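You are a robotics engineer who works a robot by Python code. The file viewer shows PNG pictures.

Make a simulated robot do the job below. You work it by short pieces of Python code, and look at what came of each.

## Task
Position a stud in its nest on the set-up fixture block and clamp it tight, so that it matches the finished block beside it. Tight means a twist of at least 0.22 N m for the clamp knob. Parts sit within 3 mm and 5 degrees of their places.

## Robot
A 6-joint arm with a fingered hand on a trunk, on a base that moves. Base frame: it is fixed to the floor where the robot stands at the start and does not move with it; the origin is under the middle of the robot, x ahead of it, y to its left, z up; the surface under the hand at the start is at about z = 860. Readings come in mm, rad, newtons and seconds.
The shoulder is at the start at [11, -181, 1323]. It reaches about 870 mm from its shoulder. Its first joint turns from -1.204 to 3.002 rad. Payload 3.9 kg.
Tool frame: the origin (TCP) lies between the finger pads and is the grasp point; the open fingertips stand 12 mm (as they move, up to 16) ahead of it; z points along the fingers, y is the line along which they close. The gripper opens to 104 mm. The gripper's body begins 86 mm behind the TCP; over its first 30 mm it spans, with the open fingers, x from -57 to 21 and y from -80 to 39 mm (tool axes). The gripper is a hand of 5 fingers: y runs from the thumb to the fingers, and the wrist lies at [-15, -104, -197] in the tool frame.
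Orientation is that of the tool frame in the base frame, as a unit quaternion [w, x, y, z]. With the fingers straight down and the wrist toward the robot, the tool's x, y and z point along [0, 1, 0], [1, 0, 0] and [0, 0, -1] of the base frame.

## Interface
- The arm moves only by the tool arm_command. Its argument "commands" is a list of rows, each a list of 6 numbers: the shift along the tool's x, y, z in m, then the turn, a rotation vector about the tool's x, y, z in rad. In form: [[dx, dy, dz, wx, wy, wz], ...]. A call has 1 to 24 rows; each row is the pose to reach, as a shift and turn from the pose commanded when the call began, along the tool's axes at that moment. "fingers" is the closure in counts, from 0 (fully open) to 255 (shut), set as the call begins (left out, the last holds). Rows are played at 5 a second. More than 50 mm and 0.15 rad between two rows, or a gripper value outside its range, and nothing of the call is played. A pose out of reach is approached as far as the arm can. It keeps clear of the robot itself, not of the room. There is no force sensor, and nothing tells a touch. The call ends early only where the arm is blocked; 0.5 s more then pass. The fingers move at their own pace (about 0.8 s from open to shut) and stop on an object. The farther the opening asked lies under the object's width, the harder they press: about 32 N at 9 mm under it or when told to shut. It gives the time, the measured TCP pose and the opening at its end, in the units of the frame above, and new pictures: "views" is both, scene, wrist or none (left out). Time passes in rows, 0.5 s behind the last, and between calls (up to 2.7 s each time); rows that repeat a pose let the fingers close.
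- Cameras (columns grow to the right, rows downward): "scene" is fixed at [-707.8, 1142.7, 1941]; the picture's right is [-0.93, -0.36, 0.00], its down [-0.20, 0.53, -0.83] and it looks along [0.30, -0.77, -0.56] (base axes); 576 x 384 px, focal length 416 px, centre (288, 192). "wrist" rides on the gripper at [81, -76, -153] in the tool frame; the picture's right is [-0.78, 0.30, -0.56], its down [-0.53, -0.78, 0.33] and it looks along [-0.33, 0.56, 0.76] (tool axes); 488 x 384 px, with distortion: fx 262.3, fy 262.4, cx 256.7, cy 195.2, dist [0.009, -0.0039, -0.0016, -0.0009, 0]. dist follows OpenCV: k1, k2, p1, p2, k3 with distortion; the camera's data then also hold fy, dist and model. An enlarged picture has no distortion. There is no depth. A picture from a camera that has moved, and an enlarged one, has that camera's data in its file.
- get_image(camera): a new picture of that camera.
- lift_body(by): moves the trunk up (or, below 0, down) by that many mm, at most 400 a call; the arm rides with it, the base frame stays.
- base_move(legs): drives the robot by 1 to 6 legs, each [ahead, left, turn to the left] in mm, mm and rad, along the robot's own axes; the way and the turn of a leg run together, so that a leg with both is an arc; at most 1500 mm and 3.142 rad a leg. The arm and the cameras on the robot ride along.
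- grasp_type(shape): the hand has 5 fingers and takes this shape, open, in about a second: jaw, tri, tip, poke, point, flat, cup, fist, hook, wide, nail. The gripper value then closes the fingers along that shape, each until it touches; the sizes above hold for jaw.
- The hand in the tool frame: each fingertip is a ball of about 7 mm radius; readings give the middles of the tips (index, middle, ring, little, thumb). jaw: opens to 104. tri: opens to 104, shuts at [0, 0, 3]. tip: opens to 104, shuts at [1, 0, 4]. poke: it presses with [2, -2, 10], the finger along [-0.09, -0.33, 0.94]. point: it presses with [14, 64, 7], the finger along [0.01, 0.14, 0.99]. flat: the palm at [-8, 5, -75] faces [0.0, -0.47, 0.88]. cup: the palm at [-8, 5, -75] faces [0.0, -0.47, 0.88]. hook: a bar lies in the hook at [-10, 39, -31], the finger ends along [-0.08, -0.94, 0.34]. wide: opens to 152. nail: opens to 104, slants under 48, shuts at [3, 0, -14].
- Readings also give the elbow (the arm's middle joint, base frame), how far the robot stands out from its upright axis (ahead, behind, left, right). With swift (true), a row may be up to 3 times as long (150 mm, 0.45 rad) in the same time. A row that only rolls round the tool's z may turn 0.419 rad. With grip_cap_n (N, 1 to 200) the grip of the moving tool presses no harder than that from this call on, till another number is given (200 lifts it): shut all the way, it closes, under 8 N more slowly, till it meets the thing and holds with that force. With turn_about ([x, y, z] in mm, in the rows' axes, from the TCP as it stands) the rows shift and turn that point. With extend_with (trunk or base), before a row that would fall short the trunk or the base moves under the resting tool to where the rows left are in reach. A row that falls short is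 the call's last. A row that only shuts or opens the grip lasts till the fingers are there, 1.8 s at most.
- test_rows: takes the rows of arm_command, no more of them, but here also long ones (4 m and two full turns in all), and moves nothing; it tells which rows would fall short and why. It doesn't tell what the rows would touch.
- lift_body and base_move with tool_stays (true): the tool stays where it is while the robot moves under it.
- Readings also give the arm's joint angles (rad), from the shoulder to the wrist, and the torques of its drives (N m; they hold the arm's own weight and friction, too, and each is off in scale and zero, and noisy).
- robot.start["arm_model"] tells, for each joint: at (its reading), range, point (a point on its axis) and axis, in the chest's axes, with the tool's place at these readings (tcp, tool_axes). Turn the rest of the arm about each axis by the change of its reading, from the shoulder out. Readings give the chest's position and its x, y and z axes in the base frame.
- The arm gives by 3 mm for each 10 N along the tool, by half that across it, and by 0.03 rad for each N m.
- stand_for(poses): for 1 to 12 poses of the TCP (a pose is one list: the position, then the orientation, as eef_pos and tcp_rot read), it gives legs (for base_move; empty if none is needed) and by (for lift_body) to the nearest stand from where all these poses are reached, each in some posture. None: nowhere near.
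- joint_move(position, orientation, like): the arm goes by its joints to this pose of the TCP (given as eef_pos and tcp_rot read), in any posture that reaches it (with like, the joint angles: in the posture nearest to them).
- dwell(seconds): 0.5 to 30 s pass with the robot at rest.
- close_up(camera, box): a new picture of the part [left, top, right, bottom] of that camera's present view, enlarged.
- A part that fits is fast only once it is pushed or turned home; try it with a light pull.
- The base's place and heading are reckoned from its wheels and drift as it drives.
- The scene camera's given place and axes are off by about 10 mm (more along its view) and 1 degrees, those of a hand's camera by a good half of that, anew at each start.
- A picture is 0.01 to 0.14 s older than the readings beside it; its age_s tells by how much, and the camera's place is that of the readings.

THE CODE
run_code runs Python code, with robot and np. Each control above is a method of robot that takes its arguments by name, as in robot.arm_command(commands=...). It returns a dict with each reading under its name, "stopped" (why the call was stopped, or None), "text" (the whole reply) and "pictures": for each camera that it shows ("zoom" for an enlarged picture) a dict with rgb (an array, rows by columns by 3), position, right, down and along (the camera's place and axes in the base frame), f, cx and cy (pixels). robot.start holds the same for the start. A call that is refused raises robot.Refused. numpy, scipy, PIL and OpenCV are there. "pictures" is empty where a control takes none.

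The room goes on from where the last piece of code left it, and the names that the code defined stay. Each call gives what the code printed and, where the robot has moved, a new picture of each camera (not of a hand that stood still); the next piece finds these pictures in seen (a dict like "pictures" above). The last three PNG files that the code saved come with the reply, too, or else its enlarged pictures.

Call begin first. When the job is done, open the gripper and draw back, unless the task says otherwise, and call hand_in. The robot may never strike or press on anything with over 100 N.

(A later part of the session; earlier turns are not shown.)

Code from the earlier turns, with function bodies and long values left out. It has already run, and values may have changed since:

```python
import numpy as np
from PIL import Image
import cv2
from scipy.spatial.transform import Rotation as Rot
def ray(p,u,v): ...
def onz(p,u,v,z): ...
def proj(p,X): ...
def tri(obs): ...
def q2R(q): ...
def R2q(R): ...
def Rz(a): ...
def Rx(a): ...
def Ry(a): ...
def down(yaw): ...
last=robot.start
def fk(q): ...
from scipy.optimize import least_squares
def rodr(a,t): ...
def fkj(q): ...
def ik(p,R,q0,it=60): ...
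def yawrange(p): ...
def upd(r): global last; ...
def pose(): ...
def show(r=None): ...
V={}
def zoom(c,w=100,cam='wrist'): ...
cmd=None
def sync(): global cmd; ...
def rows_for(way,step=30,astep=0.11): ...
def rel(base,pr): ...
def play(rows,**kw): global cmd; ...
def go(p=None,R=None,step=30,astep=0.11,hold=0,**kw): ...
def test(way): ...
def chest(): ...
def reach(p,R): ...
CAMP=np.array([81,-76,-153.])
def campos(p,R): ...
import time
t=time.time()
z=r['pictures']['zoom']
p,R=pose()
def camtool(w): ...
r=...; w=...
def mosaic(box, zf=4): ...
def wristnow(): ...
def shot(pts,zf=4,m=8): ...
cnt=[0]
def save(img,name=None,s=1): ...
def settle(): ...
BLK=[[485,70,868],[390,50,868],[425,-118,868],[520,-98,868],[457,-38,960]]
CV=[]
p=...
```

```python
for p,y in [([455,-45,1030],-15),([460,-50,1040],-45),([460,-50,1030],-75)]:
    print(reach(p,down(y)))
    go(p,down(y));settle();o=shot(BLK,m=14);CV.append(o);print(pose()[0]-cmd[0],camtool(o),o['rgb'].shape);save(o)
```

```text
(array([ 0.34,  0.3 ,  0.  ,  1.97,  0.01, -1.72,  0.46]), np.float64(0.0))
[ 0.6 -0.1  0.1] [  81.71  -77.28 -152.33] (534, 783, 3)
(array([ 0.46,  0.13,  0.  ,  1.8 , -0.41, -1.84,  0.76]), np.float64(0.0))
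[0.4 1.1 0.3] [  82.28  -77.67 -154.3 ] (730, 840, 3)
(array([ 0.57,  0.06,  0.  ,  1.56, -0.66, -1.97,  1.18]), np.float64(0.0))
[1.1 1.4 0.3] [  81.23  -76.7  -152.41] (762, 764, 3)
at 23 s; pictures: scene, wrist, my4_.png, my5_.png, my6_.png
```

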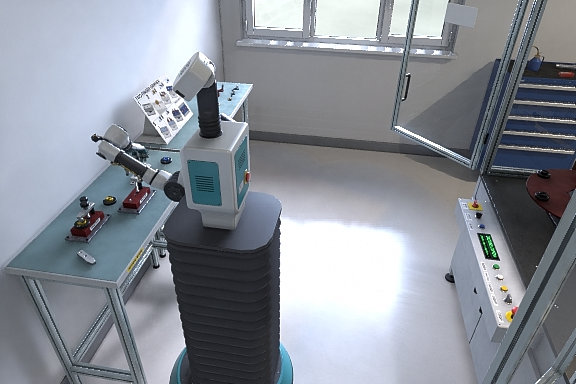

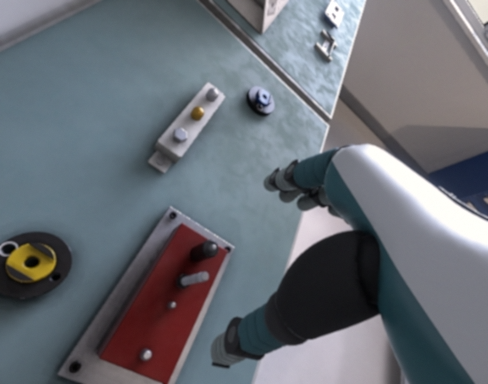

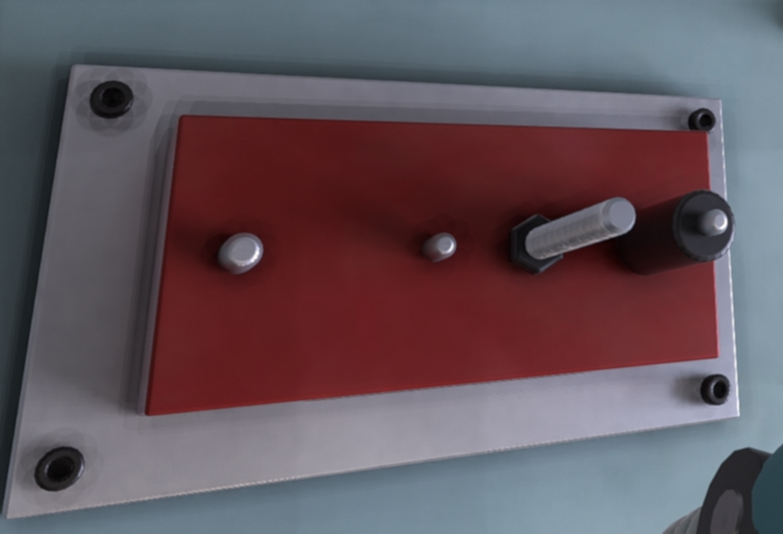

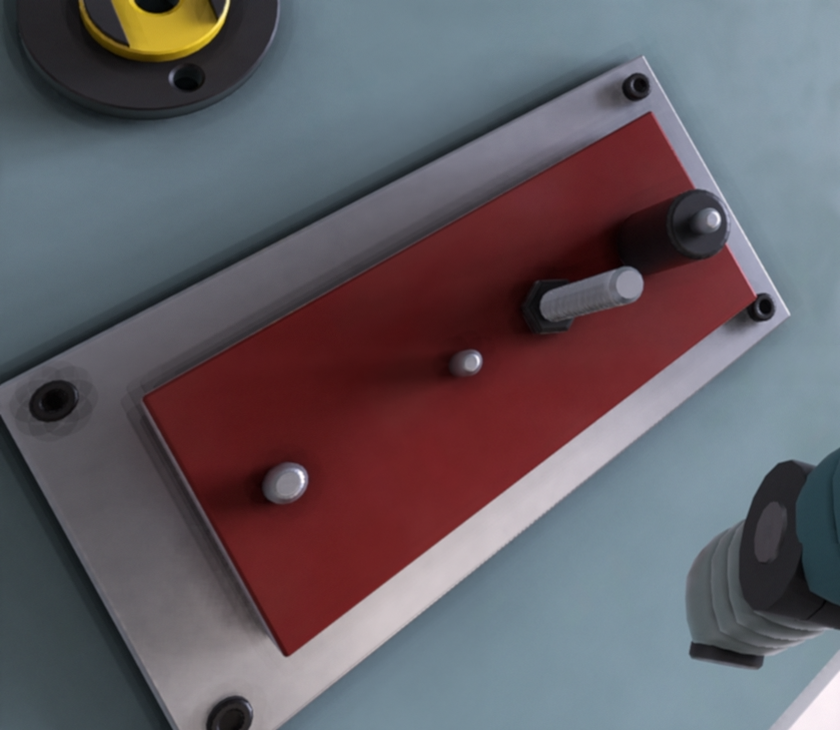

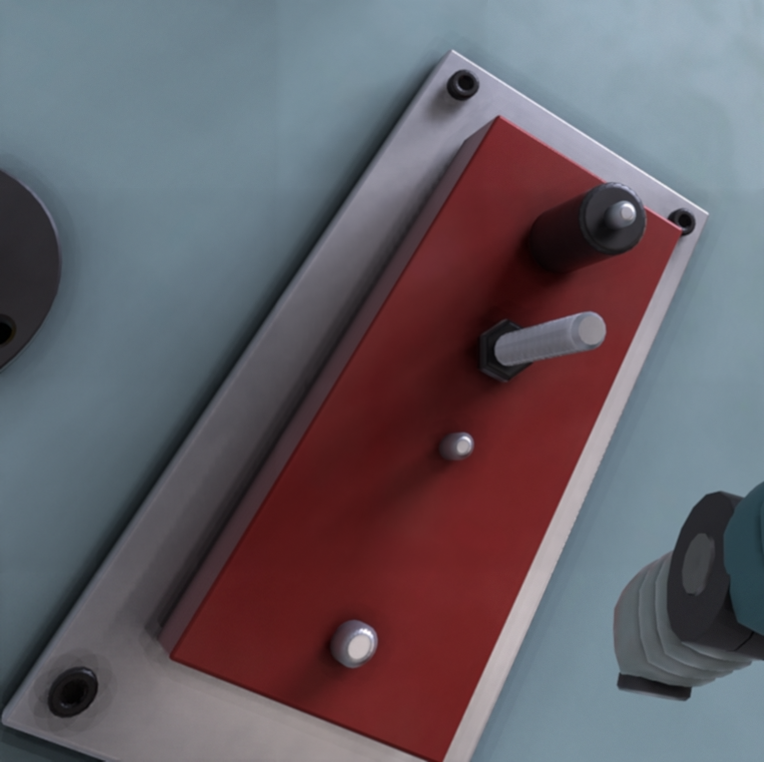

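```python
OBS=[dict(A=(377,76),B=(131,87),D=(424,611),PA=(394,28),PB=(38,34),PD=(453,662),p1=(274,125),p2=(285,299),st=(358,408),hp=(347,573)),
dict(A=(358,83),B=(141,209),C=(456,665),PA=(335,23),PB=(2,203),p1=(297,177),p2=(394,316),st=(531,384),hp=(579,501)),
dict(A=(275,94),B=(133,307),C=(590,506),D=(665,301),PA=(220,34),PD=(690,292),p1=(265,211),p2=(412,283),st=(559,302),hp=(638,360)),
dict(A=(181,115),B=(146,415),C=(718,357),D=(708,132),PA=(73,66),PB=(6,518),PC=(739,415),PD=(721,100),p1=(243,251),p2=(445,244),st=(621,215),hp=(717,221)),
dict(A=(143,399),B=(287,656),C=(756,297),D=(651,112),PD=(643,57),PC=(789,315),p1=(288,483),p2=(470,361),st=(629,284),hp=(711,219)),
dict(A=(170,657),D=(499,116),C=(683,230),PD=(453,50),PC=(708,213),PA=(2,722),p1=(359,646),p2=(463,445),st=(591,330),hp=(626,212))]
names=sorted({k for o in OBS for k in o})
def camRT(o): 
    M=np.array([o['right'],o['down'],o['along']]).T;U,_,Vt=np.linalg.svd(M);return U@Vt,np.array(o['position'],float)
def pj(o,R,t,X):
    c=(np.atleast_2d(X)-t)@R;return np.c_[o['cx']+o['f']*c[:,0]/c[:,2],o['cy']+o['f']*c[:,1]/c[:,2]]
X0=[]
for n in names:
    X,res=tri([(CV[i],*OBS[i][n]) for i in range(6) if n in OBS[i]]);X0.append(X);print(n,X,np.abs(res).max())
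X0=np.array(X0)
def rv(x): return Rot.from_rotvec(x).as_matrix()
def bres(x,sp,sa,full=False):
    X=x[:3*len(names)].reshape(-1,3);h=x[3*len(names):][:6];d=x[3*len(names)+6:].reshape(-1,6);res=[]
    for i,o in enumerate(CV):
        R,t=camRT(o);t=t+R@h[:3]+d[i,:3];R=rv(d[i,3:]/1000)@R@rv(h[3:]/1000)
        ks=list(OBS[i]);res.append((pj(o,R,t,X[[names.index(k) for k in ks]])-np.array([OBS[i][k] for k in ks])).ravel()/0.7)
    res=np.concatenate(res)
    if full: return X,h,d,res
    return np.r_[res,(d[:,:3]/sp).ravel(),(d[:,3:]/sa).ravel(),h[:3]/5,h[3:]/10]
for sp,sa in [(0.05,0.1),(0.5,2),(1,4)]:
    s=least_squares(bres,np.r_[X0.ravel(),np.zeros(6+36)],args=(sp,sa));X,h,d,res=bres(s.x,sp,sa,True)
    cov=np.linalg.inv(s.jac.T@s.jac);print('sp',sp,'rms px',res.std()*.7,'h',h,'sd',np.sqrt(np.diag(cov))[3*len(names):][:6]);print(d)
for n,x in zip(names,X): print(n,x)
```

```text
A [471.06  52.   888.31] 26.8
B [405.81  36.66 886.9 ] 25.0
C [ 435.32 -100.29  890.99] 17.0
D [501.67 -88.6  885.7 ] 17.9
PA [485.22  78.15 857.17] 32.2
PB [383.37  54.35 853.74] 15.5
PC [ 421.43 -126.2   856.86] 7.4
PD [ 525.13 -107.51  853.69] 15.1
hp [463.97 -73.07 933.62] 19.3
p1 [441.51  30.4  897.97] 24.7
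p2 [451.43 -14.27 898.09] 19.8
st [456.71 -39.92 949.06] 21.3
sp 0.05 rms px 1.118769893943313 h [ 4.93 -6.81 -0.54 -1.07  2.85  5.08] sd [2.62 1.57 3.43 1.58 1.77 2.03]
[[ 0.07 -0.01 -0.03 -0.04 -0.07 -0.01]
 [-0.28 -0.13 -0.09 -0.13  0.33 -0.06]
 [ 0.19  0.14  0.06  0.15 -0.25  0.08]
 [ 0.07  0.06  0.04  0.06 -0.07  0.02]
 [ 0.08 -0.25  0.03 -0.3  -0.09  0.02]
 [-0.12  0.18 -0.02  0.23  0.14 -0.05]]
sp 0.5 rms px 0.5508643398209687 h [ 3.6  -4.78  4.52  1.72 -2.08 -2.09] sd [3.02 1.86 3.87 4.99 4.14 6.82]
[[ 0.26  0.08 -1.17 -1.09  0.37  2.66]
 [-0.51 -0.4   0.11 -0.3   0.91 -0.19]
 [ 0.11  0.4   0.69 -0.   -1.4   0.25]
 [ 0.3   0.09  0.95  0.71 -0.19 -0.2 ]
 [ 0.11 -0.25 -0.49 -1.63 -1.03 -1.86]
 [-0.28  0.08 -0.08  1.11  0.63 -0.54]]
sp 1 rms px 0.5144216546353073 h [ 2.98 -4.78  4.25  1.38 -0.73 -2.22] sd [3.3  1.93 4.01 5.57 4.81 7.43]
[[ 0.49  0.23 -1.57 -1.37  0.63  4.36]
 [-0.64 -0.55  0.07  0.16  0.62  1.17]
 [-0.    0.66  0.95 -0.53 -1.35  0.66]
 [ 0.36  0.    1.18  1.12  0.13 -0.43]
 [ 0.07 -0.16 -0.59 -2.29 -1.34 -3.09]
 [-0.29 -0.18 -0.04  1.37  0.66 -2.25]]
A [472.67  49.8  903.6 ]
B [410.52  35.93 902.52]
C [440.01 -96.23 905.14]
D [501.91 -82.69 905.08]
PA [485.58  75.49 873.63]
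PB [387.96  53.39 872.3 ]
PC [ 427.68 -121.86  874.86]
PD [523.67 -99.92 876.14]
hp [466.37 -68.49 947.69]
p1 [444.7   29.13 912.86]
p2 [454.25 -13.12 913.56]
st [459.43 -37.28 962.  ]
at 23 s; pictures: none, as the robot has not moved
```

```python
go([460,-40,1060],down(-10))
def look(target,R,dist,off=(0,0)):
    # TCP place so that target is at camera coords direction off, distance dist
    Rc=R@np.array([[-0.78,0.30,-0.56],[-0.53,-0.78,0.33],[-0.33,0.56,0.76]]).T
    d=Rc@np.array([off[0],off[1],1]);d/=np.linalg.norm(d)
    return np.array(target)-d*dist-R@CAMP
T=[455,-25,900]
cands=[]
for ax,a in (('x',25),('x',-25),('y',25),('y',-25)):
    R=(Rx(a) if ax=='x' else Ry(a))@down(12)
    p=look(T,R,300,(-0.4,0.1));print(ax,a,p,reach(p,R),campos(p,R),p+R@[-15,-104,-197]);cands.append((p,R))
```

```text
x 25 [ 443.9  -138.47  989.44] (array([-0.18,  1.26,  0.  ,  1.76,  1.55, -0.66,  0.16]), np.float64(0.0)) [ 352.72 -145.65 1154.92] [ 345.29 -254.62 1152.65]
x -25 [ 443.9   -29.42 1044.42] (array([ 0.4 ,  0.07,  0.  ,  1.96, -0.28, -1.75, -0.29]), np.float64(0.0)) [ 352.72   92.73 1156.28] [ 345.29   20.94 1238.3 ]
y 25 [ 499.46  -90.04 1021.62] (array([ 0.74,  0.46,  0.  ,  1.34,  0.5 , -1.88, -0.04]), np.float64(0.1)) [ 481.49  -26.61 1198.82] [ 493.35 -126.34 1241.84]
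y -25 [ 390.41  -90.04 1012.24] (array([-0.71,  1.33,  0.  ,  2.13, -0.43, -0.56,  1.62]), np.float64(22.8)) [ 243.11  -26.61 1112.37] [ 217.78 -126.34 1149.11]
at 26 s; pictures: scene, wrist
```

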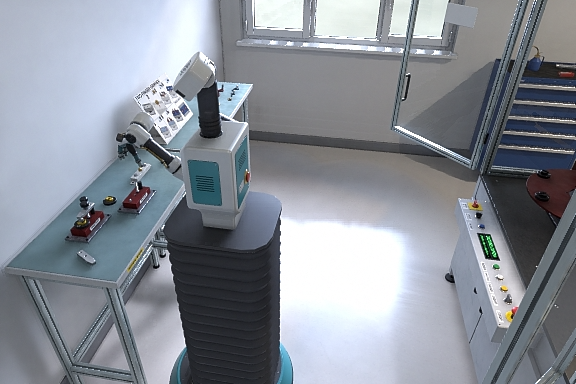

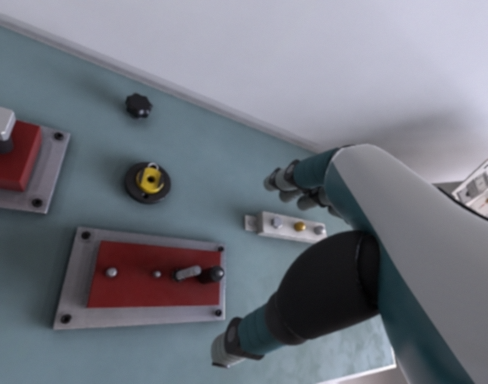

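```python
for k,dz in ((1,10),(2,20),(0,40)):
    p,R=cands[k];p=p+[0,0,dz]
    go(p,R);settle();o=shot(BLK,m=14);CV.append(o);print(pose()[0]-cmd[0],camtool(o),o['rgb'].shape);save(o)
```

```text
[0.8  1.82 1.68] [  81.95  -76.92 -151.64] (735, 832, 3)
[2.14 0.74 1.98] [  82.03  -77.13 -151.43] (663, 800, 3)
[ 2.6  -0.73  0.36] [  83.48  -77.06 -151.25] (570, 788, 3)
at 33 s; pictures: scene, wrist, my7_.png, my8_.png, my9_.png
```

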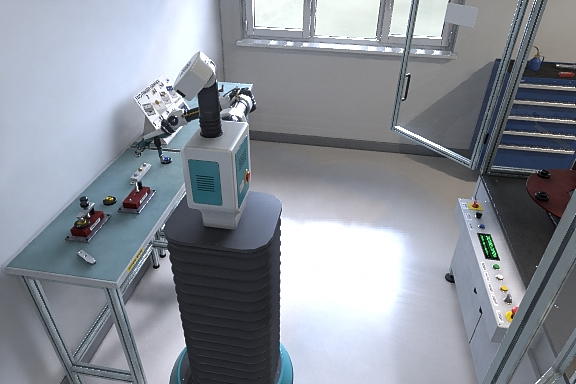

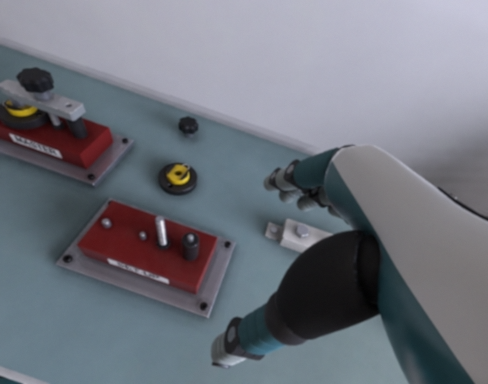

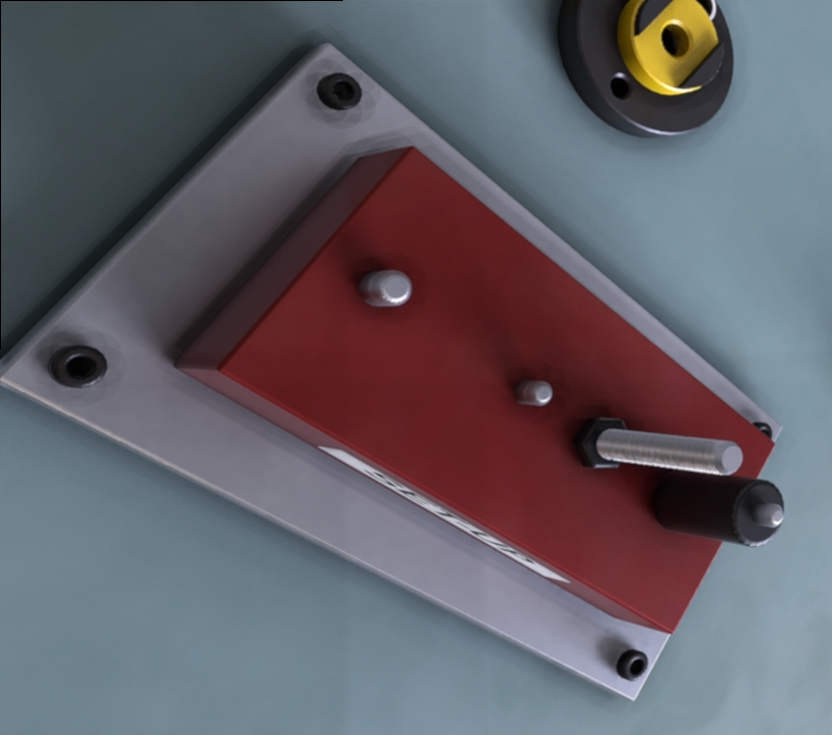

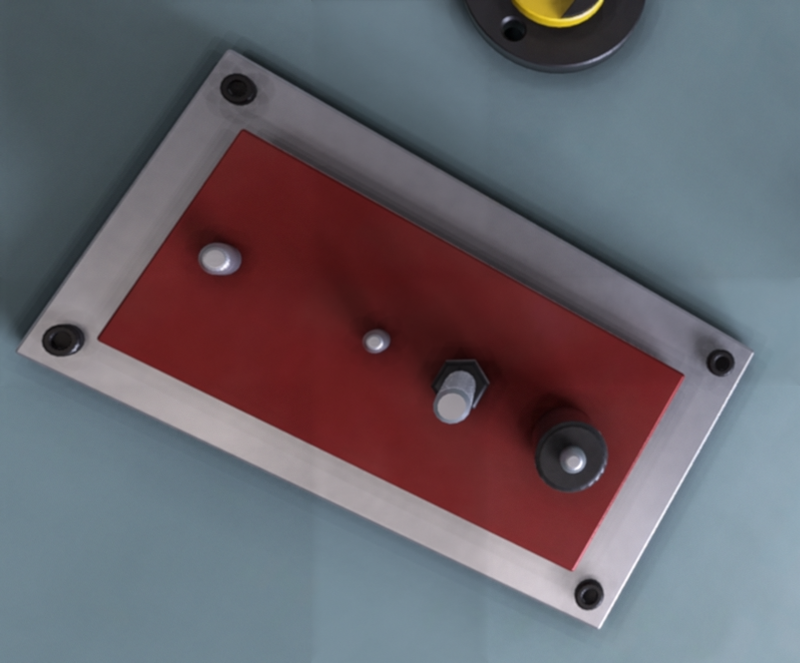

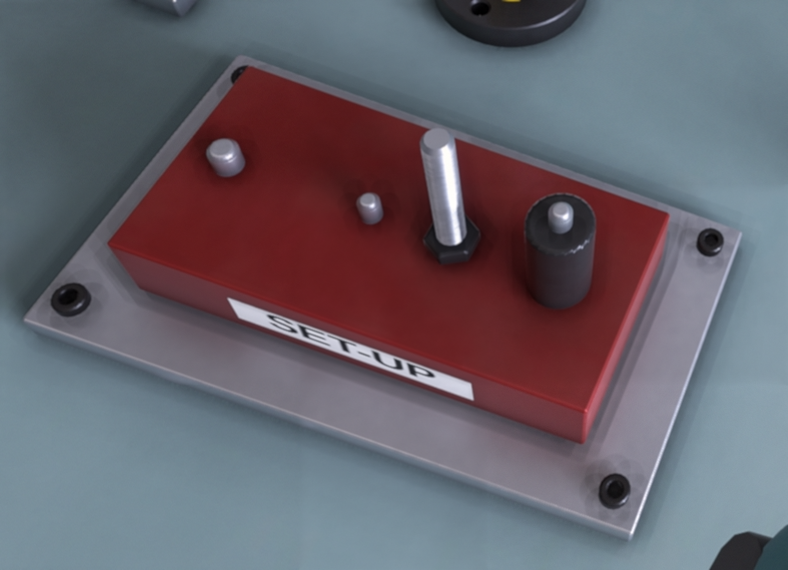

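```python
OBS+=[dict(A=(413,147),B=(219,369),C=(672,632),D=(774,444),PA=(328,43),PB=(0,381),PC=(634,699),PD=(782,427),p1=(396,289),p2=(543,392),st=(731,458),hp=(775,515)),
dict(A=(243,129),B=(98,340),C=(572,570),D=(684,375),PA=(229,50),PB=(18,351),PC=(599,628),PD=(753,353),p1=(214,259),p2=(375,342),st=(452,406),hp=(573,462)),
dict(A=(249,66),B=(109,244),C=(586,410),D=(668,213),PA=(241,56),PB=(24,320),PC=(631,535),PD=(742,233),p1=(222,148),p2=(368,200),st=(437,140),hp=(561,210))]
# block frame: origin on the top face midway between the pins, X toward the heel, Y to the back, Z up
gn=['x0','x1','w','px0','px1','pw','pz','pin','p1z','p2z','stx','stz','hpx','hpz']
g0=[-40,100,32,-62,120,50,-30,22,9,9,47,58,79,44]
def bpts(g):
    x0,x1,w,px0,px1,pw,pz,pin,p1z,p2z,stx,stz,hpx,hpz=g
    return dict(A=[x0,w,0],B=[x0,-w,0],C=[x1,-w,0],D=[x1,w,0],PA=[px0,pw,pz],PB=[px0,-pw,pz],PC=[px1,-pw,pz],PD=[px1,pw,pz],p1=[-pin,0,p1z],p2=[pin,0,p2z],st=[stx,0,stz],hp=[hpx,0,hpz])
def bres(x,sp,sa,mode,full=False):
    g=x[:14];b=x[14:18];h=x[18:24];d=x[24:].reshape(-1,6);P=bpts(g);res=[]
    for i,o in enumerate(CV[:len(OBS)]):
        R,t=camRT(o)
        if mode=='tcp':
            p,Rt=o['tcp'];R=Rt@RC0;t=p+Rt@CAMP
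        if mode=='cmd':
            p,Rt=o['cmd'];R=Rt@RC0;t=p+Rt@CAMP
        t=t+R@h[:3]+d[i,:3];R=rv(d[i,3:]/1000)@R@rv(h[3:]/1000)
        ks=list(OBS[i]);Xw=np.array([P[k] for k in ks])@Rz(b[3]).T+b[:3]
        res.append((pj(o,R,t,Xw)-np.array([OBS[i][k] for k in ks])).ravel()/0.7)
    res=np.concatenate(res)
    if full: return g,b,h,d,res
    return np.r_[res,(d[:,:3]/sp).ravel(),(d[:,3:]/sa).ravel(),h[:3]/6,h[3:]/12]
RC0=Rot.from_matrix([o['tcp'][1].T@camRT(o)[0] for o in CV]).mean().as_matrix()
print(RC0, [np.round(Rot.from_matrix(RC0.T@o['tcp'][1].T@camRT(o)[0]).as_rotvec()*1000,1) for o in CV])
for mode,sp,sa in [('cam',0.1,0.3),('cam',0.6,2),('tcp',0.6,2),('cmd',0.6,2)]:
    s=least_squares(bres,np.r_[g0,449,8,900,-77,np.zeros(6+6*len(OBS))],args=(sp,sa,mode));g,b,h,d,res=bres(s.x,sp,sa,mode,True)
    cov=np.linalg.inv(s.jac.T@s.jac);print(mode,sp,'cost',s.cost,'rms px',res.std()*.7,'h',h,'sd',np.sqrt(np.diag(cov))[18:24]);print(' b',b,dict(zip(gn,np.round(g,1).tolist())));print(d.std(0))
    if mode=='cam' and sp>.5: print(d)
```

```text
[[-0.78 -0.53 -0.33]
 [ 0.3  -0.78  0.56]
 [-0.56  0.33  0.76]] [array([-2.8, -0. ,  0.3]), array([ 3.2, -0.2, -1.4]), array([-0.7, -0.2, -2.3]), array([-1.5, -3.1,  1.5]), array([ 2. , -0.1, -0.7]), array([0.9, 0.3, 1.5]), array([ 0. ,  1.6, -0.3]), array([-1.2, -0.9,  2.3]), array([ 0.1,  2.7, -1. ])]
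cam 0.1 cost 258.6898581093817 rms px 0.9519005417680653 h [ 1.28 -3.57  8.54 -0.56 -2.81  0.53] sd [0.27 0.25 0.44 0.87 0.8  1.1 ]
 b [449.62   7.9  899.72 -77.54] {'x0': -35.6, 'x1': 99.8, 'w': 31.6, 'px0': -57.6, 'px1': 122.1, 'pw': 49.6, 'pz': -30.2, 'pin': 21.6, 'p1z': 9.5, 'p2z': 9.5, 'stx': 46.3, 'stz': 57.8, 'hpx': 78.3, 'hpz': 43.3}
[0.24 0.17 0.14 0.42 0.64 0.21]
cam 0.6 cost 123.52581949684765 rms px 0.7420080719738099 h [ 1.38 -3.51  8.16  0.01 -1.37 -1.26] sd [0.82 0.69 1.91 1.72 1.44 2.34]
 b [449.51   7.41 901.18 -77.46] {'x0': -35.5, 'x1': 99.6, 'w': 31.6, 'px0': -57.4, 'px1': 121.8, 'pw': 49.5, 'pz': -30.1, 'pin': 21.5, 'p1z': 9.5, 'p2z': 9.4, 'stx': 46.1, 'stz': 57.5, 'hpx': 78.0, 'hpz': 43.0}
[0.41 0.26 0.7  1.11 1.05 1.14]
[[ 0.22 -0.   -1.35 -1.19  0.78  1.7 ]
 [-0.37 -0.37 -0.08 -0.36  1.11 -1.55]
 [ 0.34  0.38  0.23 -0.42 -1.31  0.43]
 [ 0.56  0.01  0.62  0.4  -0.05 -0.18]
 [ 0.1  -0.45 -0.78 -1.99 -1.2  -0.21]
 [-0.5   0.19 -0.53 -0.55 -0.03  1.82]
 [ 0.21  0.05  0.56 -0.77 -1.38 -1.51]
 [ 0.18  0.28  0.5  -1.29  1.68  0.79]
 [-0.75 -0.09  0.83  2.14  0.48  0.02]]
tcp 0.6 cost 125.44837277155064 rms px 0.7475550623015661 h [-0.4  -2.75  9.49  0.76 -1.89 -2.64] sd [0.82 0.69 1.92 1.72 1.44 2.34]
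 b [450.07   6.73 899.34 -77.36] {'x0': -35.5, 'x1': 99.6, 'w': 31.6, 'px0': -57.5, 'px1': 121.8, 'pw': 49.5, 'pz': -30.1, 'pin': 21.5, 'p1z': 9.5, 'p2z': 9.4, 'stx': 46.1, 'stz': 57.5, 'hpx': 78.0, 'hpz': 43.0}
[0.41 0.15 0.53 1.74 1.4  1.09]
cmd 0.6 cost 127.63548509475416 rms px 0.7388764403060267 h [ 1.06 -3.65  7.17 -0.91 -2.6   0.53] sd [0.82 0.69 1.92 1.73 1.43 2.33]
 b [449.17   6.13 901.04 -77.58] {'x0': -35.4, 'x1': 99.6, 'w': 31.5, 'px0': -57.3, 'px1': 121.9, 'pw': 49.5, 'pz': -30.0, 'pin': 21.5, 'p1z': 9.5, 'p2z': 9.4, 'stx': 46.0, 'stz': 57.4, 'hpx': 77.9, 'hpz': 43.0}
[0.31 0.3  0.76 1.49 1.84 1.45]
at 33 s; pictures: none, as the robot has not moved
```

```python
s=least_squares(bres,np.r_[g0,449,8,900,-77,np.zeros(6+6*len(OBS))],args=(0.6,2,'cam'));G,B0,HC,d,res=bres(s.x,.6,2,'cam',True)
CTg=np.mean([o['tcp'][1].T@(o['position']-o['tcp'][0]) for o in CV],0)
CTc=np.mean([o['cmd'][1].T@(o['position']-o['cmd'][0]) for o in CV],0)
print(CTg,CTc)
CT=(CTg+CTc)/2+RC0@HC[:3];RCT=RC0@rv(HC[3:]/1000);print(CT)
def cal(o):
    # calibrated camera pose (R,t), averaging the camera's and the tool's readings
    R,t=camRT(o);t=t+R@HC[:3];R=R@rv(HC[3:]/1000)
    if 'tcp' in o:
        p,Rt=o['tcp'];t2=p+Rt@(CTg+RC0@HC[:3]);t=(t+t2)/2;R=Rot.from_matrix([R,Rt@RCT]).mean().as_matrix()
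    return R,t
def cp(o,RT=None):
    R,t=RT or cal(o);q=dict(o);q.update(position=t,right=R[:,0],down=R[:,1],along=R[:,2]);return q
go([470,-60,1050],down(12))
NV=[]
NE=[565,32,875]
def box3(c,r,h): return [[c[0]+a*r,c[1]+b*r,c[2]+e*h] for a in(-1,1) for b in(-1,1) for e in(-1,1)]
for p,y in [([545,10,990],-25),([545,20,990],30),([550,30,1010],75)]:
    print(reach(p,down(y)))
    go(p,down(y));settle();o=shot(box3(NE,28,10),zf=6,m=0);NV.append(o);print(pose()[0]-cmd[0],o['rgb'].shape);save(o)
```

```text
[  82.15  -76.82 -152.39] [  82.04  -76.18 -154.11]
[  80.18  -68.83 -148.97]
(array([ 0.58,  0.05,  0.  ,  1.45, -0.32, -1.49,  0.57]), np.float64(0.0))
[-0.1  1.3  1. ] (384, 488, 3)
(array([ 0.57,  0.29,  0.  ,  1.52,  0.48, -1.48, -0.29]), np.float64(0.0))
[1.  0.2 1.4] (445, 488, 3)
(array([ 0.86,  0.33,  0.  ,  1.12,  0.86, -1.73, -1.07]), np.float64(0.1))
[ 0.4 -0.2  1.5] (385, 488, 3)
at 43 s; pictures: scene, wrist, my10_.png, my11_.png, my12_.png
```

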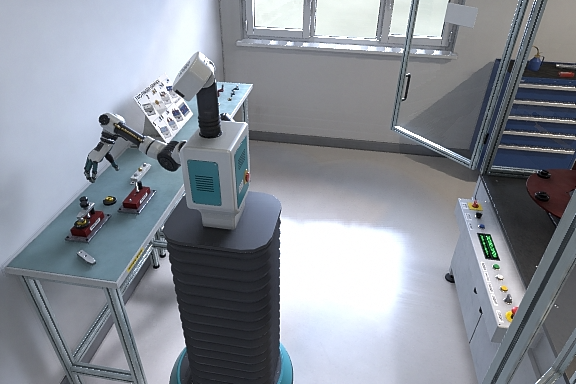

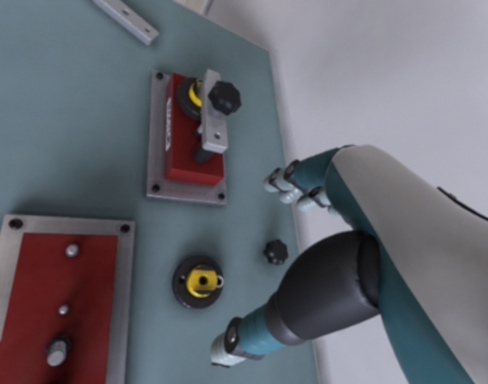

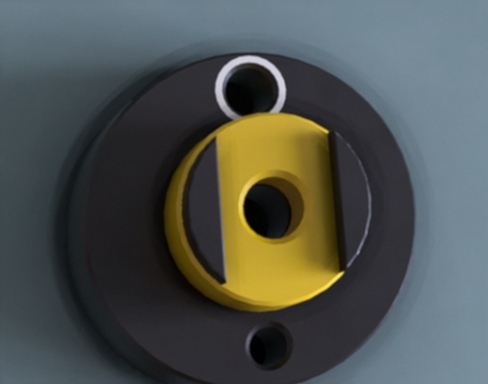

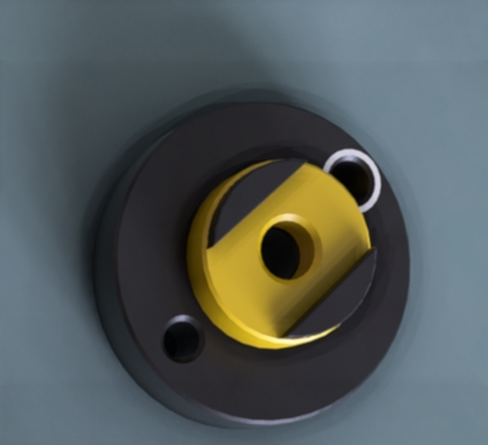

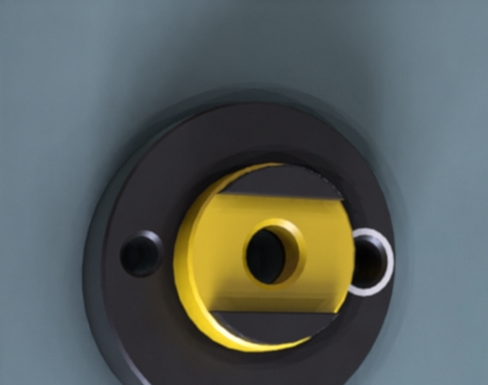

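```python
NVc=[cp(o) for o in NV]
for n,uv in dict(bush=[(251,90),(352,180),(364,262)],small=[(269,346),(183,338),(142,253)],bore=[(272,205),(290,246),(274,251)]).items():
    print(n,*tri([(o,*x) for o,x in zip(NVc,uv)]))
from scipy.ndimage import map_coordinates,gaussian_filter
def circ(c,r,a0=0,a1=360,n=40):
    a=np.radians(np.linspace(a0,a1,n,endpoint=False));return np.c_[c[0]+r*np.cos(a),c[1]+r*np.sin(a),np.full(n,c[2])],np.c_[-np.sin(a),np.cos(a),np.zeros(n)]
def seg(a,b,n=20,m=0.05):
    a=np.array(a,float);b=np.array(b,float);t=np.linspace(m,1-m,n)[:,None];return a+(b-a)*t,np.tile((b-a)/np.linalg.norm(b-a),(n,1))
def overlay(o,RT,curves,pts=None,s=2,name='ov',crop=None):
    im=cv2.resize(o['rgb'],None,fx=s,fy=s,interpolation=cv2.INTER_CUBIC)
    im=(255*(im/255.)**0.75).astype(np.uint8)
    for X in curves:
        if isinstance(X,tuple): X=X[0]
        for u,v in pj(o,*RT,X): cv2.circle(im,(int(round((u+.5)*s-.5)),int(round((v+.5)*s-.5))),1,(0,255,0),-1)
    if pts is not None:
        for u,v in pts: cv2.circle(im,(int(round((u+.5)*s-.5)),int(round((v+.5)*s-.5))),1,(255,0,0),-1)
    if crop: im=im[crop[1]*s:crop[3]*s,crop[0]*s:crop[2]*s]
    return im
def chan(o):
    if '_c' not in o:
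        o['_c']=np.stack([gaussian_filter(np.sqrt(o['rgb'][...,k].astype(float)+8)*16,0.8) for k in range(3)],-1)
    return o['_c']
def edges(o,RT,X,Tn,rng=6,thr=3):
    uv=pj(o,*RT,X);t=pj(o,*RT,X+Tn*.1)-uv;t/=np.linalg.norm(t,axis=1,keepdims=True);n=np.c_[t[:,1],-t[:,0]]
    ss=np.arange(-rng-1,rng+1.01,.5);C=chan(o);H,W_=C.shape[:2]
    prof=0
    for dt in(-1.5,0,1.5):
        P=uv[:,None]+n[:,None]*ss[None,:,None]+t[:,None]*dt
        prof=prof+np.stack([map_coordinates(C[...,k],[P[...,1],P[...,0]],order=1,mode='nearest') for k in range(3)],-1)/3
    g=np.linalg.norm(prof[:,2:]-prof[:,:-2],axis=-1)/1.73;s2=ss[1:-1]
    gw=g*np.exp(-.5*(s2/(rng*1.0))**2)
    k=gw[:,1:-1].argmax(1)+1;i=np.arange(len(k));a,b,c=g[i,k-1],g[i,k],g[i,k+1]
    ok=(b>=a)&(b>=c)&(b>thr)&(uv[:,0]>3)&(uv[:,0]<W_-4)&(uv[:,1]>3)&(uv[:,1]<H-4)
    off=s2[k]+.25*(a-c)/np.minimum(a-2*b+c,-1e-6)
    return uv+n*off[:,None],n,ok
def efit(views,model,x0,prior=None,rngs=(8,5,3,2.5),thr=3,verbose=True):
    # model(x,i)->(RT,X,Tangent) for view i
    x=np.array(x0,float)
    for rg in rngs:
        E=[edges(o,*model(x,i),rng=rg,thr=thr) for i,o in enumerate(views)]
        def f(y):
            out=[]
            for i,o in enumerate(views):
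                RT,X,_=model(y,i);e,n,ok=E[i];out.append((((pj(o,*RT,X)-e)*n).sum(1))[ok])
            out=np.concatenate(out);sc=rg/4
            out=np.sign(out)*np.sqrt(np.log1p((out/sc)**2))*sc/.7
            return np.r_[out,prior(y)] if prior else out
        s=least_squares(f,x,x_scale=1.0);x=s.x
    rs=[]
    for i,o in enumerate(views):
        RT,X,_=model(x,i);e,n,ok=E[i];d=((pj(o,*RT,X)-e)*n).sum(1);rs.append((int((ok&(abs(d)<1.2)).sum()),len(ok),round(float(np.median(abs(d[ok]))),2)))
    if verbose: print('inliers',rs)
    return x,[e[ok] for e,n,ok in E],s
def cat(cs,R=np.eye(3),t=np.zeros(3)):
    return np.vstack([c[0] for c in cs])@R.T+t,np.vstack([c[1] for c in cs])@R.T
```

```text
bush [590.65  29.2  872.3 ] [array([ 4.6, -5.5]), array([-3.2,  0.4]), array([-2.3, -2.2])]
small [547.53  23.93 872.37] [array([ 4.8, -6. ]), array([-3.4, -0.1]), array([-2.6, -2.3])]
bore [569.27  26.98 879.88] [array([ 5.1, -5.1]), array([-4.4, -0.4]), array([-1.4, -1.4])]
at 43 s; pictures: none, as the robot has not moved
```

```python
def dRT(RT,d): return rv(np.array(d[3:6])/1000)@RT[0],RT[1]+d[:3]
def nestcurves(g,camloc):
    R,rb,rs,rbore,zb,th,pin=g
    a=np.degrees(np.arctan2(camloc[1],camloc[0]))
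    return [circ([0,0,0],R,a+95,a+265,40),circ([0,0,-th],R,a-70,a+70,24),circ([-pin,0,0],rb,n=30),circ([pin,0,0],rs,n=20),circ([0,0,zb],rbore,n=20)]
def m(x,i):
    RT=dRT(cal(NV[i]),np.r_[x[11+3*i:14+3*i],0,0,0]);Rn=Rz(x[3]);cl=Rn.T@(RT[1]-x[:3])
    return (RT,*cat(nestcurves(x[4:11],cl),Rn,x[:3]))
x0=np.r_[569.1,26.6,872.3,187,28,5.8,4,5.5,7.6,10,21.7,np.zeros(9)]
x,E,s=efit(NV,m,x0,prior=lambda y:y[11:]/0.5,rngs=(12,10,8,5,3,2.5),thr=1.5);print(x);NX=x.copy()
save(np.hstack([cv2.copyMakeBorder(overlay(o,m(x,i)[0],[m(x,i)[1]],E[i],s=1),0,445-o['rgb'].shape[0],0,0,0) for i,o in enumerate(NV)]))
go([500,-20,1050],down(30))
FT={}
for sh in ('tri','tip','jaw'):
    upd(robot.grasp_type(shape=sh));FT[sh]=[]
    for f in (0,60,100,120,140,170,200,230):
        r=go(fingers=f,hold=2);FT[sh].append((f,r['finger_gap'],r['fingertips']));print(sh,f,r['finger_gap'],r['fingertips'])
        if f==120: save(wristnow()) if sh!='jaw' else None
    go(fingers=0,hold=3)
```

```text
inliers [(68, 134, 0.33), (86, 134, 0.22), (71, 134, 0.18)]
[569.14  26.47 871.32 188.77  28.61   5.55   3.53   5.1    7.68  11.14  21.88   0.74  -0.46   0.75  -0.35   0.29  -0.21  -0.38   0.18  -0.55]
tri 0 102.1 [[7.8, 57.8, 2.9], [-8.5, 59.4, 3.7], [-25.4, -9.1, -55.6], [-37.3, -8.3, -62.4], [0.0, -59.8, 1.9]]
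tri 60 79.3 [[9.3, 47.1, 4.3], [-9.1, 47.3, 3.9], [-24.5, -6.8, -54.6], [-36.9, -8.2, -61.5], [-0.6, -47.8, 3.2]]
tri 100 63.4 [[8.1, 38.4, 3.5], [-9.0, 39.8, 4.2], [-24.5, -6.8, -54.6], [-37.2, -9.5, -62.1], [0.0, -39.7, 3.3]]
tri 120 52.9 [[9.2, 34.8, 3.7], [-8.7, 35.1, 4.0], [-24.5, -6.8, -54.6], [-36.9, -7.9, -62.3], [0.3, -35.4, 3.6]]
tri 140 45.3 [[7.5, 31.1, 3.6], [-8.7, 31.3, 3.7], [-25.1, -7.3, -55.5], [-37.3, -8.0, -61.8], [0.0, -29.8, 3.1]]
tri 170 34.7 [[8.3, 23.8, 4.0], [-8.9, 24.0, 3.8], [-25.4, -7.0, -54.6], [-36.2, -8.4, -62.2], [0.4, -25.6, 3.0]]
tri 200 21.3 [[7.6, 18.1, 4.5], [-8.9, 17.7, 4.6], [-25.6, -7.0, -56.2], [-36.2, -8.4, -62.2], [0.1, -19.5, 3.3]]
tri 230 9.1 [[9.0, 11.7, 3.6], [-8.9, 12.1, 3.8], [-25.6, -7.0, -56.2], [-35.9, -7.3, -62.6], [0.2, -11.9, 2.8]]
off by [ 2.3 -1.4  1.4] [ 0.04 -0.16  0.16]
tip 0 96.8 [[-0.6, 56.7, 3.6], [-9.1, -3.2, -46.2], [-25.4, -7.0, -54.8], [-35.0, -7.4, -62.6], [-0.1, -58.9, 2.1]]
tip 60 78.1 [[-0.6, 46.8, 3.9], [-9.1, -3.2, -46.2], [-25.4, -7.0, -54.8], [-35.0, -7.4, -62.6], [-0.2, -47.5, 3.1]]
tip 100 62.2 [[0.1, 39.5, 3.8], [-9.2, -4.0, -46.8], [-25.4, -7.0, -54.8], [-37.4, -7.9, -63.1], [-0.2, -38.2, 3.4]]
tip 120 53.5 [[-0.3, 34.3, 3.5], [-9.2, -4.0, -46.8], [-25.4, -7.0, -54.8], [-36.4, -7.8, -61.8], [-0.1, -35.2, 3.0]]
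tip 140 44.9 [[-0.6, 29.9, 3.8], [-9.2, -4.0, -46.8], [-25.4, -7.0, -54.8], [-35.0, -7.5, -60.8], [-0.3, -32.1, 3.2]]
tip 170 34.4 [[0.3, 25.1, 3.4], [-9.2, -4.0, -46.8], [-25.4, -7.0, -54.8], [-37.0, -8.1, -61.2], [-0.1, -25.1, 3.1]]
tip 200 20.7 [[-0.4, 19.1, 3.9], [-9.2, -4.0, -46.8], [-25.4, -7.0, -54.8], [-35.9, -7.6, -60.6], [-0.4, -19.2, 2.6]]
off by [ 2.3 -1.4  1.4] [ 0.04 -0.16  0.16]
tip 230 10.8 [[0.6, 12.5, 3.6], [-9.2, -4.0, -46.8], [-25.1, -6.6, -56.2], [-35.6, -8.2, -62.0], [0.3, -12.7, 2.6]]
off by [ 2.3 -1.4  1.4] [ 0.04 -0.16  0.16]
jaw 0 102.5 [[5.9, 54.5, 3.6], [-11.3, 59.5, 3.7], [-27.0, 59.8, 0.4], [-43.7, 57.2, -18.3], [0.0, -60.6, 1.7]]
jaw 60 78.8 [[6.3, 47.7, 3.6], [-10.9, 46.9, 4.1], [-27.4, 47.5, -0.2], [-42.2, 48.8, -15.0], [-0.2, -47.4, 3.4]]
off by [ 2.3 -1.4  1.4] [ 0.04 -0.16  0.16]
jaw 100 63.4 [[6.5, 39.5, 4.4], [-10.9, 38.6, 3.2], [-27.5, 40.4, -0.2], [-42.2, 40.9, -12.6], [0.2, -38.7, 2.6]]
jaw 120 53.9 [[6.6, 35.3, 3.4], [-10.8, 35.1, 3.9], [-27.9, 36.3, 0.4], [-42.5, 37.1, -11.7], [-0.7, -35.2, 3.1]]
jaw 140 46.9 [[5.7, 29.5, 4.6], [-11.4, 30.6, 4.6], [-28.0, 31.1, 0.7], [-43.0, 32.7, -12.8], [0.2, -31.3, 3.7]]
jaw 170 34.2 [[6.0, 23.9, 4.3], [-10.6, 24.0, 4.8], [-27.8, 25.4, 0.1], [-43.6, 26.9, -12.6], [-0.3, -25.2, 3.0]]
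jaw 200 21.2 [[5.5, 17.2, 4.6], [-11.6, 17.8, 4.1], [-28.9, 18.9, -1.3], [-42.3, 20.7, -12.7], [-0.9, -18.1, 3.0]]
jaw 230 8.2 [[6.3, 12.5, 4.1], [-11.5, 11.7, 3.7], [-28.1, 12.4, 0.2], [-43.2, 14.5, -12.4], [-0.6, -13.0, 3.5]]
at 85 s; pictures: scene, wrist, my13_.png, my14_.png, my15_.png
```

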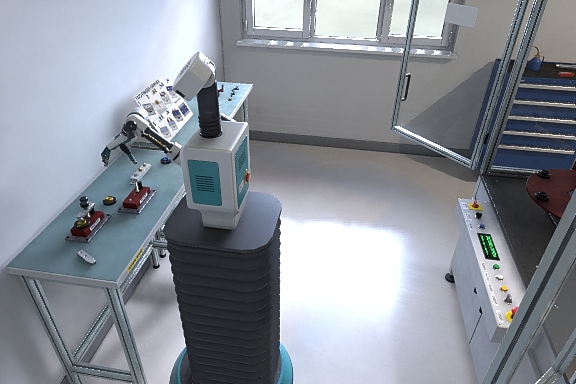

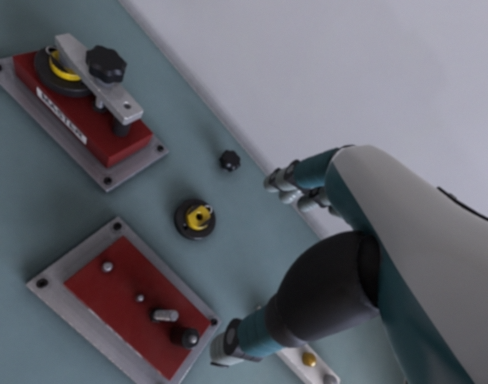

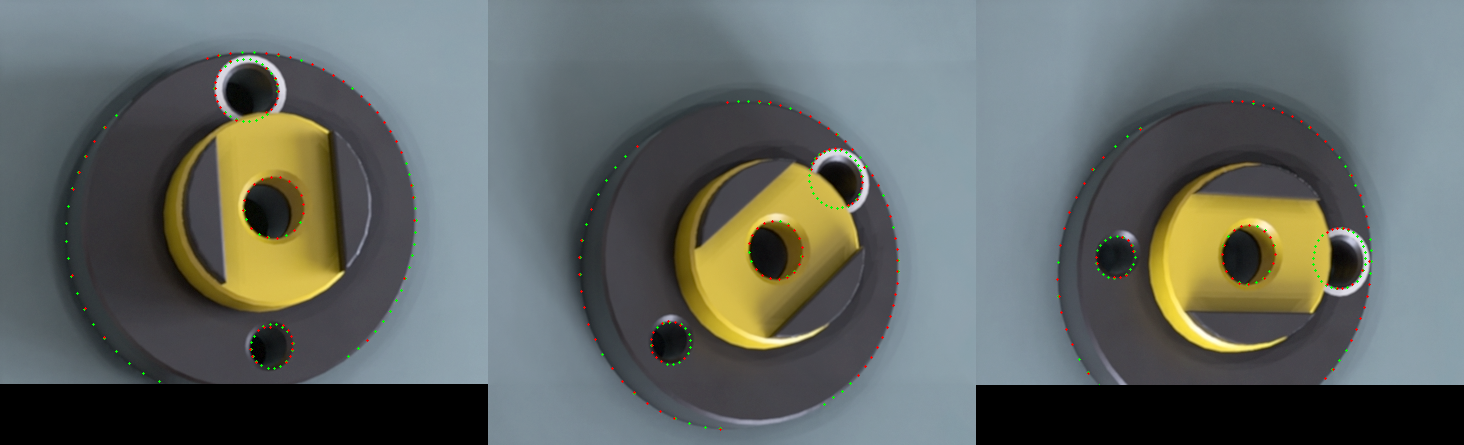

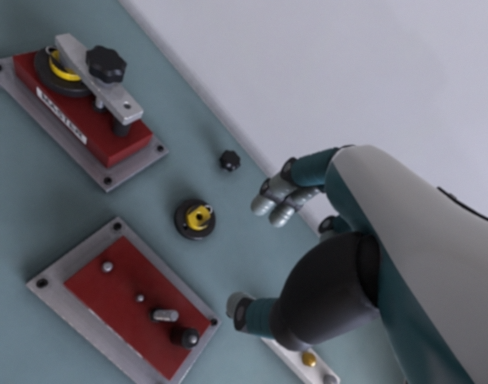

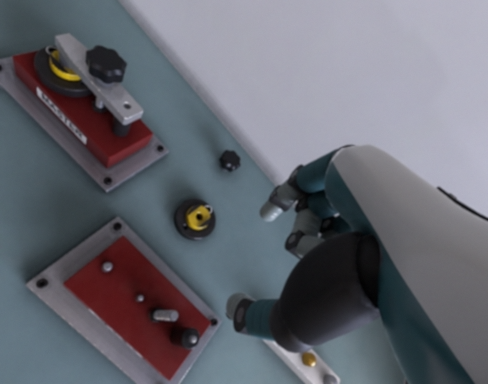

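```python
def blockcurves(g,cl):
    x0,x1,w,px0,px1,pw,pz,pin,p1z,p2z,stx,stz,hpx,hpz,r1,r2,rs,rh,rH,Hz=g
    cs=[]
    # top edges of the red block and the plate; only those that are silhouettes (side face hidden)
    big=1e4
    def e(a,b,vis,n): 
        X,T=seg(a,b,n)
        return (X if vis else X+[0,0,big],T)
    for (a0,a1,ww,z,n) in((x0,x1,w,0,1),(px0,px1,pw,pz,1)):
        cs+=[e([a0,ww,z],[a1,ww,z],cl[1]<ww-5,40),e([a0,-ww,z],[a1,-ww,z],cl[1]>-ww+5,40),e([a0,-ww,z],[a0,ww,z],cl[0]>a0+5,24),e([a1,-ww,z],[a1,ww,z],cl[0]<a1-5,24)]
    for x,z,r in((-pin,p1z,r1),(pin,p2z,r2),(stx,stz,rs),(hpx,hpz,rh)): cs.append(circ([x,0,z],r,n=16))
    a=np.degrees(np.arctan2(cl[1],cl[0]-hpx));cs.append(circ([hpx,0,Hz],rH,a+100,a+260,14))
    return cs
def mb(x,i):
    RT=dRT(cal(CV[i]),x[24+6*i:30+6*i]);Rn=Rz(x[3]);cl=Rz(B0[3]).T@(cal(CV[i])[1]-B0[:3])
    return (RT,*cat(blockcurves(x[4:24],cl),Rn,x[:3]))
# start from the point fit
d0=[]
for i,o in enumerate(CV):
    R,t=camRT(o);t=t+R@HC[:3]+d[i,:3];R=rv(d[i,3:]/1000)@R@rv(HC[3:]/1000);R2,t2=cal(o)
    d0.append(np.r_[t-t2,Rot.from_matrix(R@R2.T).as_rotvec()*1000])
x0=np.r_[B0,G,2.4,1.5,3,1.5,9.5,35,np.ravel(d0)]
x,E,s=efit(CV,mb,x0,prior=lambda y:(y[24:].reshape(-1,6)/[.5,.5,.5,1.5,1.5,1.5]).ravel(),rngs=(5,3,2.5,2),thr=2)
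print(x[:4],dict(zip(gn+['r1','r2','rs','rh','rH','Hz'],np.round(x[4:24],2).tolist())));print(x[24:].reshape(-1,6));BX=x.copy()
for i in (2,7,8): save(overlay(CV[i],mb(x,i)[0],[mb(x,i)[1]],E[i],s=2))
```

```text
inliers [(173, 334, 0.09), (166, 334, 0.12), (176, 334, 0.11), (177, 334, 0.12), (180, 334, 0.17), (159, 334, 0.1), (142, 334, 0.15), (203, 334, 0.19), (149, 334, 0.14)]
[449.2    7.49 899.58 -77.48] {'x0': -36.0, 'x1': 100.11, 'w': 32.09, 'px0': -58.2, 'px1': 122.52, 'pw': 50.01, 'pz': -29.33, 'pin': 21.83, 'p1z': 10.45, 'p2z': 10.12, 'stx': 46.36, 'stz': 59.02, 'hpx': 78.64, 'hpz': 44.5, 'r1': 2.71, 'r2': 2.09, 'rs': 3.1, 'rh': 2.05, 'rH': 8.86, 'Hz': 36.24}
[[-0.12  0.23 -0.44 -1.07  1.63 -0.66]
 [-0.34  0.33 -0.37 -0.58  0.64 -0.02]
 [ 0.04  0.41  0.2  -2.26  1.33  1.5 ]
 [ 0.    0.17  0.62  1.22  1.54  0.08]
 [ 0.59 -0.09 -0.28 -2.32  2.38 -0.11]
 [-0.19 -0.1   0.03 -0.41  1.92 -0.87]
 [ 0.06 -0.95 -0.01  0.69 -0.37  0.72]
 [ 0.41 -0.   -0.12 -1.28  5.15 -0.22]
 [-0.46 -0.    0.36  1.35  2.61  0.52]]
at 85 s; pictures: my16_.png, my17_.png, my18_.png
```

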